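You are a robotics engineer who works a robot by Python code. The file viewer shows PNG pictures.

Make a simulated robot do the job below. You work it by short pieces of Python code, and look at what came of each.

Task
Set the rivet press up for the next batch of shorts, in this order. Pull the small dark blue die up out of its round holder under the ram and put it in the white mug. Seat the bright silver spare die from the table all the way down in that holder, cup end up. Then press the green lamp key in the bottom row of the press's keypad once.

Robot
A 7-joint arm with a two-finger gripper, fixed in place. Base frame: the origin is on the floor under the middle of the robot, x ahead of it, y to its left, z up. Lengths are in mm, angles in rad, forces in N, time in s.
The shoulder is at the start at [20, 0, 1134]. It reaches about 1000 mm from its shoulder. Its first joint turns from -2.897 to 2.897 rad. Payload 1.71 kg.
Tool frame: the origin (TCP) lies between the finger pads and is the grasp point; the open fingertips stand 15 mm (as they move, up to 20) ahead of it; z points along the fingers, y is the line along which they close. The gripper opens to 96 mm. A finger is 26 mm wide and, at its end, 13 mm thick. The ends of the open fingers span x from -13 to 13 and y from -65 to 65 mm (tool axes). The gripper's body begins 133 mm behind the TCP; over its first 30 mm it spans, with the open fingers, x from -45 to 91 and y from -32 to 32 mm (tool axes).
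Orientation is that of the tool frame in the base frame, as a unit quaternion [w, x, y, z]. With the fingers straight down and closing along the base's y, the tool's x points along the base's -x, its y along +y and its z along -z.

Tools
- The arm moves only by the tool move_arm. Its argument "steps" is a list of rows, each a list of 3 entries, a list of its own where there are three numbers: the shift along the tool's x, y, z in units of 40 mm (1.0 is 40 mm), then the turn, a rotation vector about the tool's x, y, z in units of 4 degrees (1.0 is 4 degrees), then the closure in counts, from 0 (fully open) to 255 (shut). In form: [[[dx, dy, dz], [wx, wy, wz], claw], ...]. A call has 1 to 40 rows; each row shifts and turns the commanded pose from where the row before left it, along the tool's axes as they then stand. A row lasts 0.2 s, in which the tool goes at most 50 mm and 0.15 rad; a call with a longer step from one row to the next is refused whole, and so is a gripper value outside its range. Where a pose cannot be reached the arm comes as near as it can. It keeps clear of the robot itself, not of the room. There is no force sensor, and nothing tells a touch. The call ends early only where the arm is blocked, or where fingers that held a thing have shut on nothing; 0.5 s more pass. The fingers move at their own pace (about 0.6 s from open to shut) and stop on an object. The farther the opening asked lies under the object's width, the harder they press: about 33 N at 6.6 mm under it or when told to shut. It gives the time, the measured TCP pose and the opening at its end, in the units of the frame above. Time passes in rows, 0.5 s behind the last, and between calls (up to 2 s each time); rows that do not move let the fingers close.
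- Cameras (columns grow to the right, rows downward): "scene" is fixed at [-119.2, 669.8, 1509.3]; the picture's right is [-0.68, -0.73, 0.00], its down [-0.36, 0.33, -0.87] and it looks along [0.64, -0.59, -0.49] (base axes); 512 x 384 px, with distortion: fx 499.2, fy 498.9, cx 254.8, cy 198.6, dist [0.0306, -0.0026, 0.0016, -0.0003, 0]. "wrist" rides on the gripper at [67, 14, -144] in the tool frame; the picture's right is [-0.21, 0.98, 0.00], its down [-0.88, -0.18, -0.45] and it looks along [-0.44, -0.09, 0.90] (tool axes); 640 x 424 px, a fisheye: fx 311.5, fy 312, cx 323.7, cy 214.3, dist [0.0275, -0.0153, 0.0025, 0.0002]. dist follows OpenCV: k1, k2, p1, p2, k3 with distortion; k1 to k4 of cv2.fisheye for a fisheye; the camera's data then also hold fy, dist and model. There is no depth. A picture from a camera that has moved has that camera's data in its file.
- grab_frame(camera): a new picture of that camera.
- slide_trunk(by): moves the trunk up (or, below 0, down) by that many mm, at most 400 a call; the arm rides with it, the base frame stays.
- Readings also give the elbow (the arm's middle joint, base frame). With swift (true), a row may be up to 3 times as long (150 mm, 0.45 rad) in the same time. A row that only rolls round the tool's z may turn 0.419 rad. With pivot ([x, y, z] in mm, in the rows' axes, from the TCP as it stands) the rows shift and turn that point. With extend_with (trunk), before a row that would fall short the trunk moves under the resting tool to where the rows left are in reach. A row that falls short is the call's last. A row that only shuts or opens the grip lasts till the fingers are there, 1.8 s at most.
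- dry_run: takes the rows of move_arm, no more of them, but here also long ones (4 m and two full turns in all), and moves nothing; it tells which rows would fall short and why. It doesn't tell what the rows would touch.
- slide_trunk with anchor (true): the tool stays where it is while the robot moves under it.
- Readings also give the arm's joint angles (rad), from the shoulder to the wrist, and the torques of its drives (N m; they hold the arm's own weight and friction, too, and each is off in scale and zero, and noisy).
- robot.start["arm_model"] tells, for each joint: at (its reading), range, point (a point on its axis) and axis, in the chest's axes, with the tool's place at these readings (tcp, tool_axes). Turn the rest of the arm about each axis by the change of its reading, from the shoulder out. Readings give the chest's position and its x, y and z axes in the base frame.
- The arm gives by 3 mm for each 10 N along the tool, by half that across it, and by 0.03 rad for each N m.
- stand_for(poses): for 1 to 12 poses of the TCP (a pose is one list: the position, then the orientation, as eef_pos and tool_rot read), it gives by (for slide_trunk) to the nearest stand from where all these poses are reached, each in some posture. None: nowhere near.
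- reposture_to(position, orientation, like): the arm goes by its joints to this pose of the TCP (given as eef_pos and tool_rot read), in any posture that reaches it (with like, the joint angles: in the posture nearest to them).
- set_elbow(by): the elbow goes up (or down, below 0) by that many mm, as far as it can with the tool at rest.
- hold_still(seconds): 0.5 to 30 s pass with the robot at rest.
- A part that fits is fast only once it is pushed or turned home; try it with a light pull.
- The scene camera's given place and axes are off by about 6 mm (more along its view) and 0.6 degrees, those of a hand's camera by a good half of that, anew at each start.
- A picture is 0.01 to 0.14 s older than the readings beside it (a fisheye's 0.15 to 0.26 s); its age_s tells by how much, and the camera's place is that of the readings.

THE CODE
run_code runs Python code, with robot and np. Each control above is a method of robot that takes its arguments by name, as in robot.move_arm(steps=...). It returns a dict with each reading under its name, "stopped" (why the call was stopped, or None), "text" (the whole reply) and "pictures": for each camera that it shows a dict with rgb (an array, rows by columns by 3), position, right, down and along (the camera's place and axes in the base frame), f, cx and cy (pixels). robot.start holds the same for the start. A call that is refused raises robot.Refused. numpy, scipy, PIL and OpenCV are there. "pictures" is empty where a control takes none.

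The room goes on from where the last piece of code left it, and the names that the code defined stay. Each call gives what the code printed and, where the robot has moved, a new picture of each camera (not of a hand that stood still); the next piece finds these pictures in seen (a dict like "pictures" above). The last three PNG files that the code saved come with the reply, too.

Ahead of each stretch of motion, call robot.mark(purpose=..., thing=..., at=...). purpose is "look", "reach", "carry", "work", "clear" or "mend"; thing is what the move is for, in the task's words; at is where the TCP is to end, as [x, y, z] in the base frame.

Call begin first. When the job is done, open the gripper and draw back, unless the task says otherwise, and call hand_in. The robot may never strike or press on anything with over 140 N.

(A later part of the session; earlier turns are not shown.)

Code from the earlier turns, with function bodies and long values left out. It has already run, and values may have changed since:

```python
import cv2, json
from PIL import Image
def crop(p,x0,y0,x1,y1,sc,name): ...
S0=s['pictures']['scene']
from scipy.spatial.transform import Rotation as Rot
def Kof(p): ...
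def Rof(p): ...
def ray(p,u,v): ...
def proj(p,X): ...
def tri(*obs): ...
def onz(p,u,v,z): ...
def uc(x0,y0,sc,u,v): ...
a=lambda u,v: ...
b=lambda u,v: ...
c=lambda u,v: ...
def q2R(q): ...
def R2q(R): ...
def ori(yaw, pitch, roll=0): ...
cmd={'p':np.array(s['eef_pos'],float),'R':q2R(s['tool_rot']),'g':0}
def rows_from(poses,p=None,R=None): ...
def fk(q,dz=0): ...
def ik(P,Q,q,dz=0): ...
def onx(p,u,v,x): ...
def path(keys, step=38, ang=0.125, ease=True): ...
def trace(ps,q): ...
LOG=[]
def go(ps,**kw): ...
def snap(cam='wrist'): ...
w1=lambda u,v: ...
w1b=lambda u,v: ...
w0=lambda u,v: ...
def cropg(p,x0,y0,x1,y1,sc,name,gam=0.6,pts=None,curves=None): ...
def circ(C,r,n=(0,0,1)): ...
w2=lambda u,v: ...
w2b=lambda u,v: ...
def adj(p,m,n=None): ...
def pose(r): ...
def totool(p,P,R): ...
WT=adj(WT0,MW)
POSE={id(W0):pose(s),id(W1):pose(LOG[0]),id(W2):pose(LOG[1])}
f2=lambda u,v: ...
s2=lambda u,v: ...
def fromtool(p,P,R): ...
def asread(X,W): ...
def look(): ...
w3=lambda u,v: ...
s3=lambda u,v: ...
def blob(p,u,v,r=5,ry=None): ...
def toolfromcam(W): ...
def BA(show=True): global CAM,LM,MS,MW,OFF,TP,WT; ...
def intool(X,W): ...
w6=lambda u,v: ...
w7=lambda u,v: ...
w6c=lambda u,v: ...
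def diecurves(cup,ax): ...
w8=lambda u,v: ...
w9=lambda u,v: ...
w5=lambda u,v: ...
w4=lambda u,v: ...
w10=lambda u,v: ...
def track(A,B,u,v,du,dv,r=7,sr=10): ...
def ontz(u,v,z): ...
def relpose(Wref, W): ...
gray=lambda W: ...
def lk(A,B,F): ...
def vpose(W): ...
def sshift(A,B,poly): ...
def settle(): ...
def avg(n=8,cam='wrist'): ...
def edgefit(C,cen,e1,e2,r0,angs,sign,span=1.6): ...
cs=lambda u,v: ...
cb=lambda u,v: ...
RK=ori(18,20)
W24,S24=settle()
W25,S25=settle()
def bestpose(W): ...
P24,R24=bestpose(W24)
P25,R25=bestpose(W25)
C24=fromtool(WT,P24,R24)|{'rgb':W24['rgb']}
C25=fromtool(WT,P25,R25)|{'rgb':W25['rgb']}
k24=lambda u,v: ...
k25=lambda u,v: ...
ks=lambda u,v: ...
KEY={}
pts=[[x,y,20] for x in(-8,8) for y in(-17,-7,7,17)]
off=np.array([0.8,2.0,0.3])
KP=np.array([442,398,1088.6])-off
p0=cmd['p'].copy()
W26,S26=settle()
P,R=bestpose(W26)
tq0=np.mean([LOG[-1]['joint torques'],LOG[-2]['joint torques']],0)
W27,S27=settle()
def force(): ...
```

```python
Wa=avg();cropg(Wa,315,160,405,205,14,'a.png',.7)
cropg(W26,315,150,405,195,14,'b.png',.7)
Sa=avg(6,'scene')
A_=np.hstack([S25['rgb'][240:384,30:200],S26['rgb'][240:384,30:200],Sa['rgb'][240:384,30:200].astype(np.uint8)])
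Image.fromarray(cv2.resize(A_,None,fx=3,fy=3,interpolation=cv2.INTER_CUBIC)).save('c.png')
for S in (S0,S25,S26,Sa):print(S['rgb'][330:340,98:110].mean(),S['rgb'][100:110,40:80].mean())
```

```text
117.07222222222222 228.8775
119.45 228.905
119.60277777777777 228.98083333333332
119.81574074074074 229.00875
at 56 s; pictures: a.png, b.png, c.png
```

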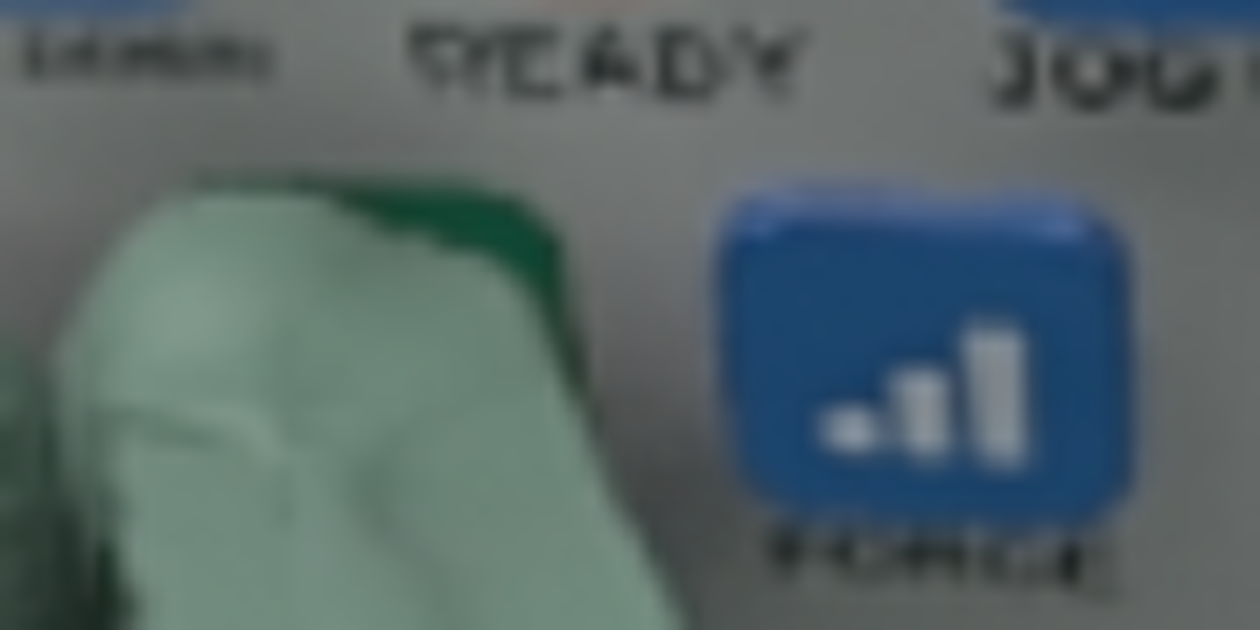

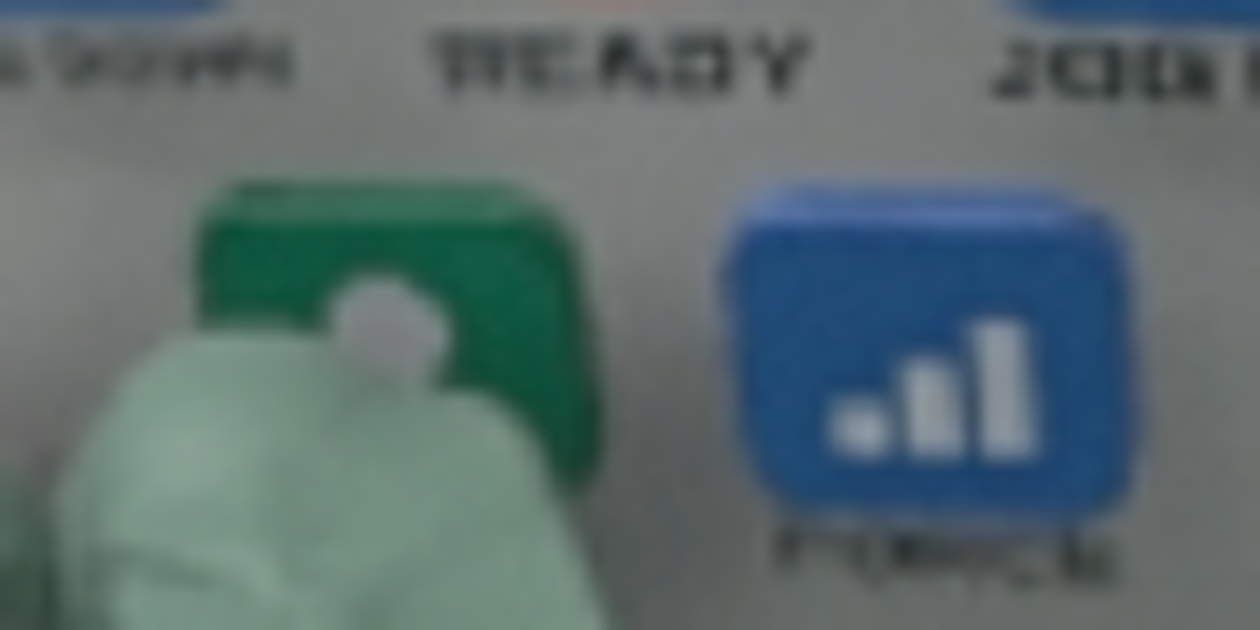

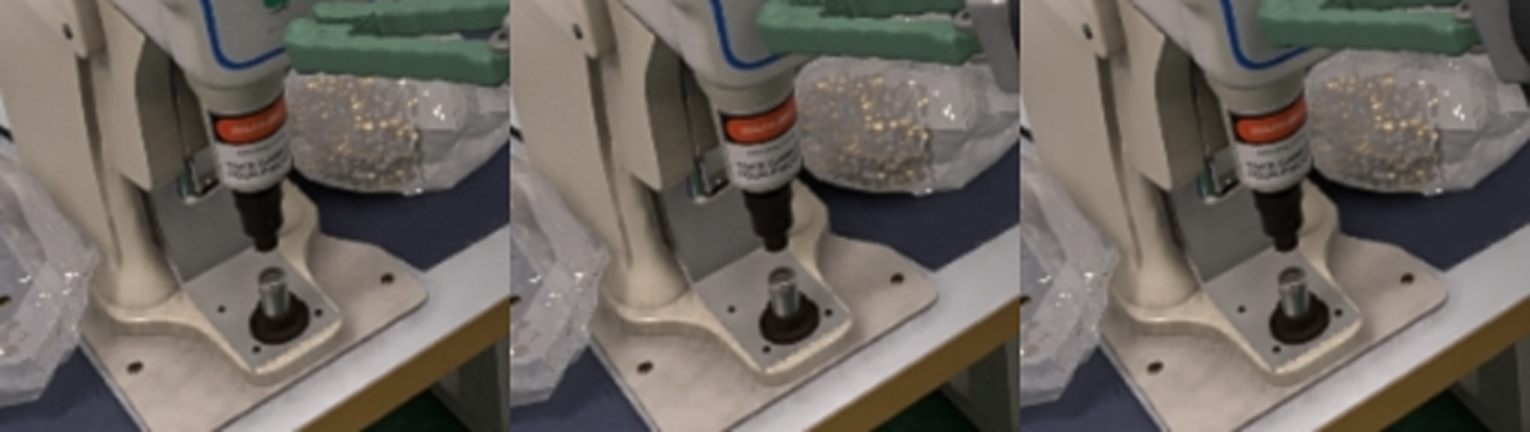

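```python
p0=cmd['p'].copy()
ps=[(p0+[-d,0,d*0.2],RK,g) for d,g in ((8,255),(25,255),(48,150),(68,50),(78,0))]
t=robot.dry_run(steps=rows_from(ps))['text'];print(t)
robot.mark(purpose='clear',thing='green lamp key',at=ps[-1][0].tolist())
r=go(ps);W28,S28=settle()
A_=np.hstack([S0['rgb'][130:384,40:330],S28['rgb'][130:384,40:330]])
Image.fromarray(cv2.resize(A_,None,fx=2.6,fy=2.6,interpolation=cv2.INTER_CUBIC)).save('a.png')
cropg(W28,280,20,480,320,4,'b.png',.8)
```

```text
every row is in reach
time_s: 57.0
eef_pos: [375.1, 396.7, 1104.4]
tool_rot: [-0.089, 0.81, 0.128, 0.565]
finger_gap: 95.7
joint angles: [-0.539, 0.515, 0.855, 2.402, 1.084, -1.374, 2.601]
joint torques: [0.17, -16.3, 3.05, -4.07, -0.61, -1.2, 0.06]
 stopped None chest [19.8, 0.3, 1134.1] elbow [191.1, 135.6, 1474.4]
cmd [ 374.7  396.  1103.9] err [0.4 0.7 0.5] rot err deg [-0.09  0.19 -0.06]
57.5 [375.3, 396.2, 1104.9] 95.7 [0.24, -16.9, 3.2, -3.74, -0.64, -1.21, 0.1]
at 57 s; pictures: scene, wrist, a.png, b.png
```

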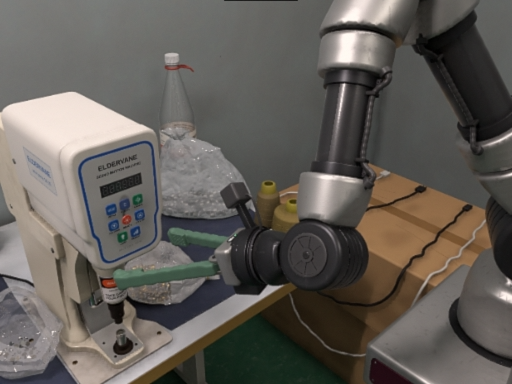

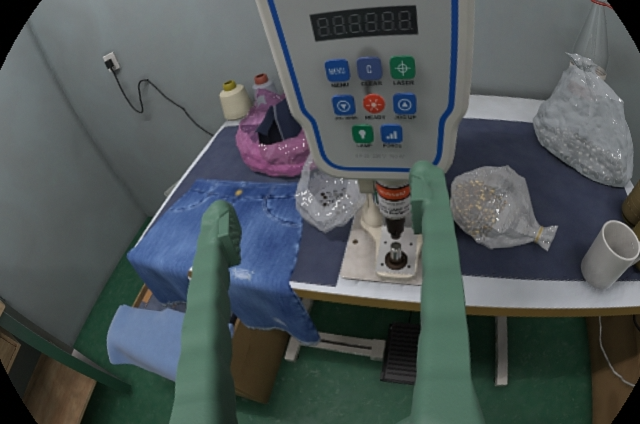

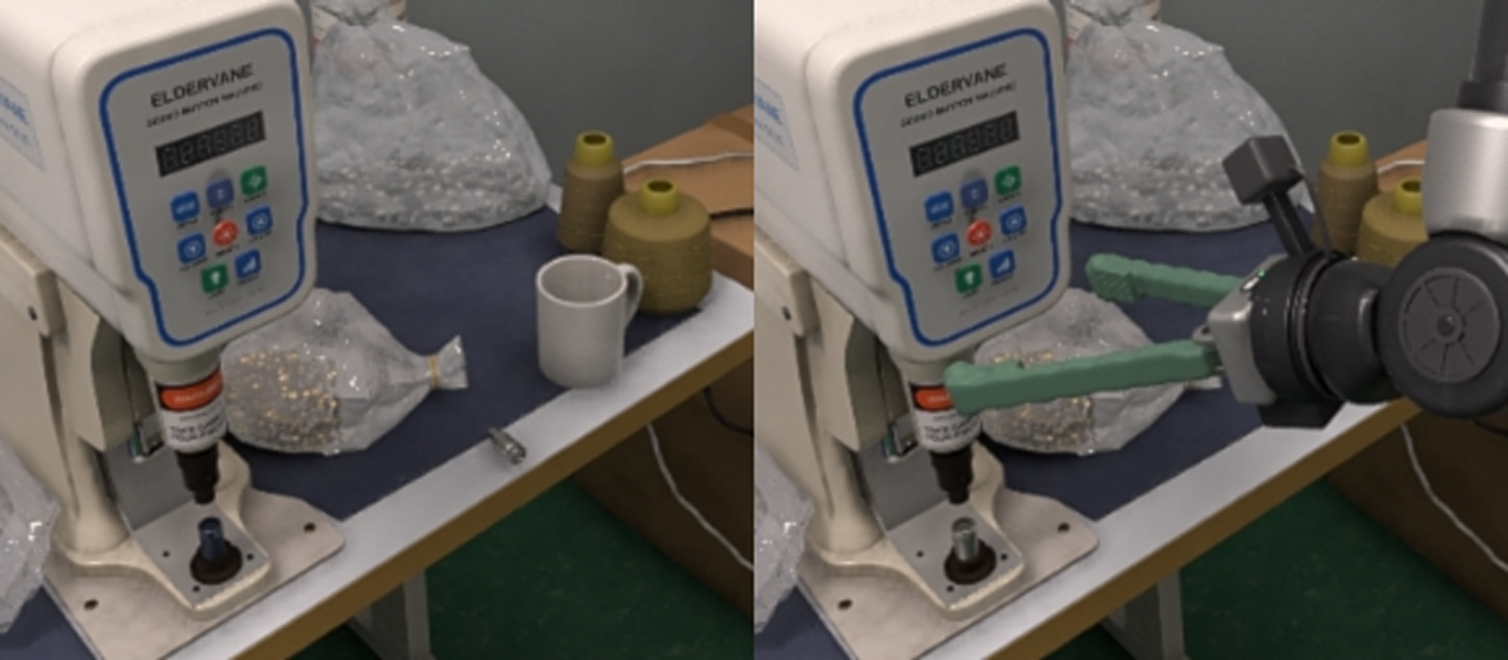

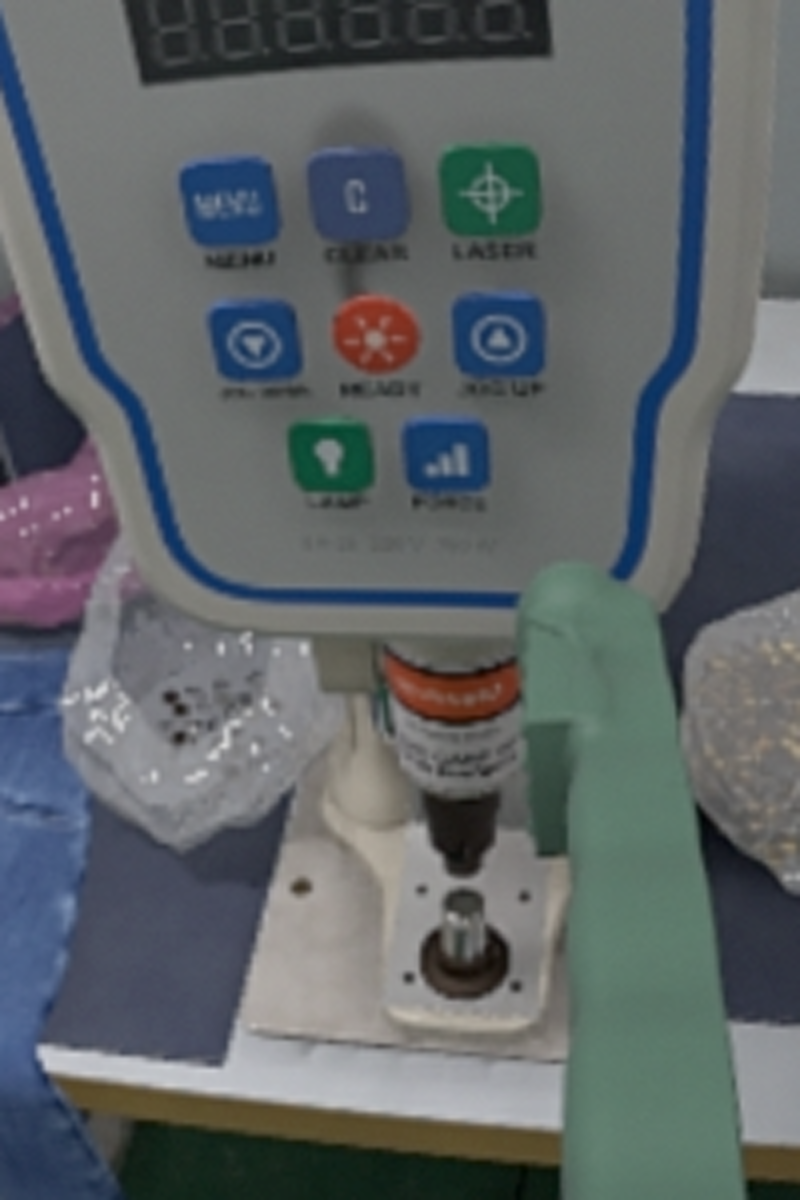

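Request:
hand_in()

```text
Handed in.
```

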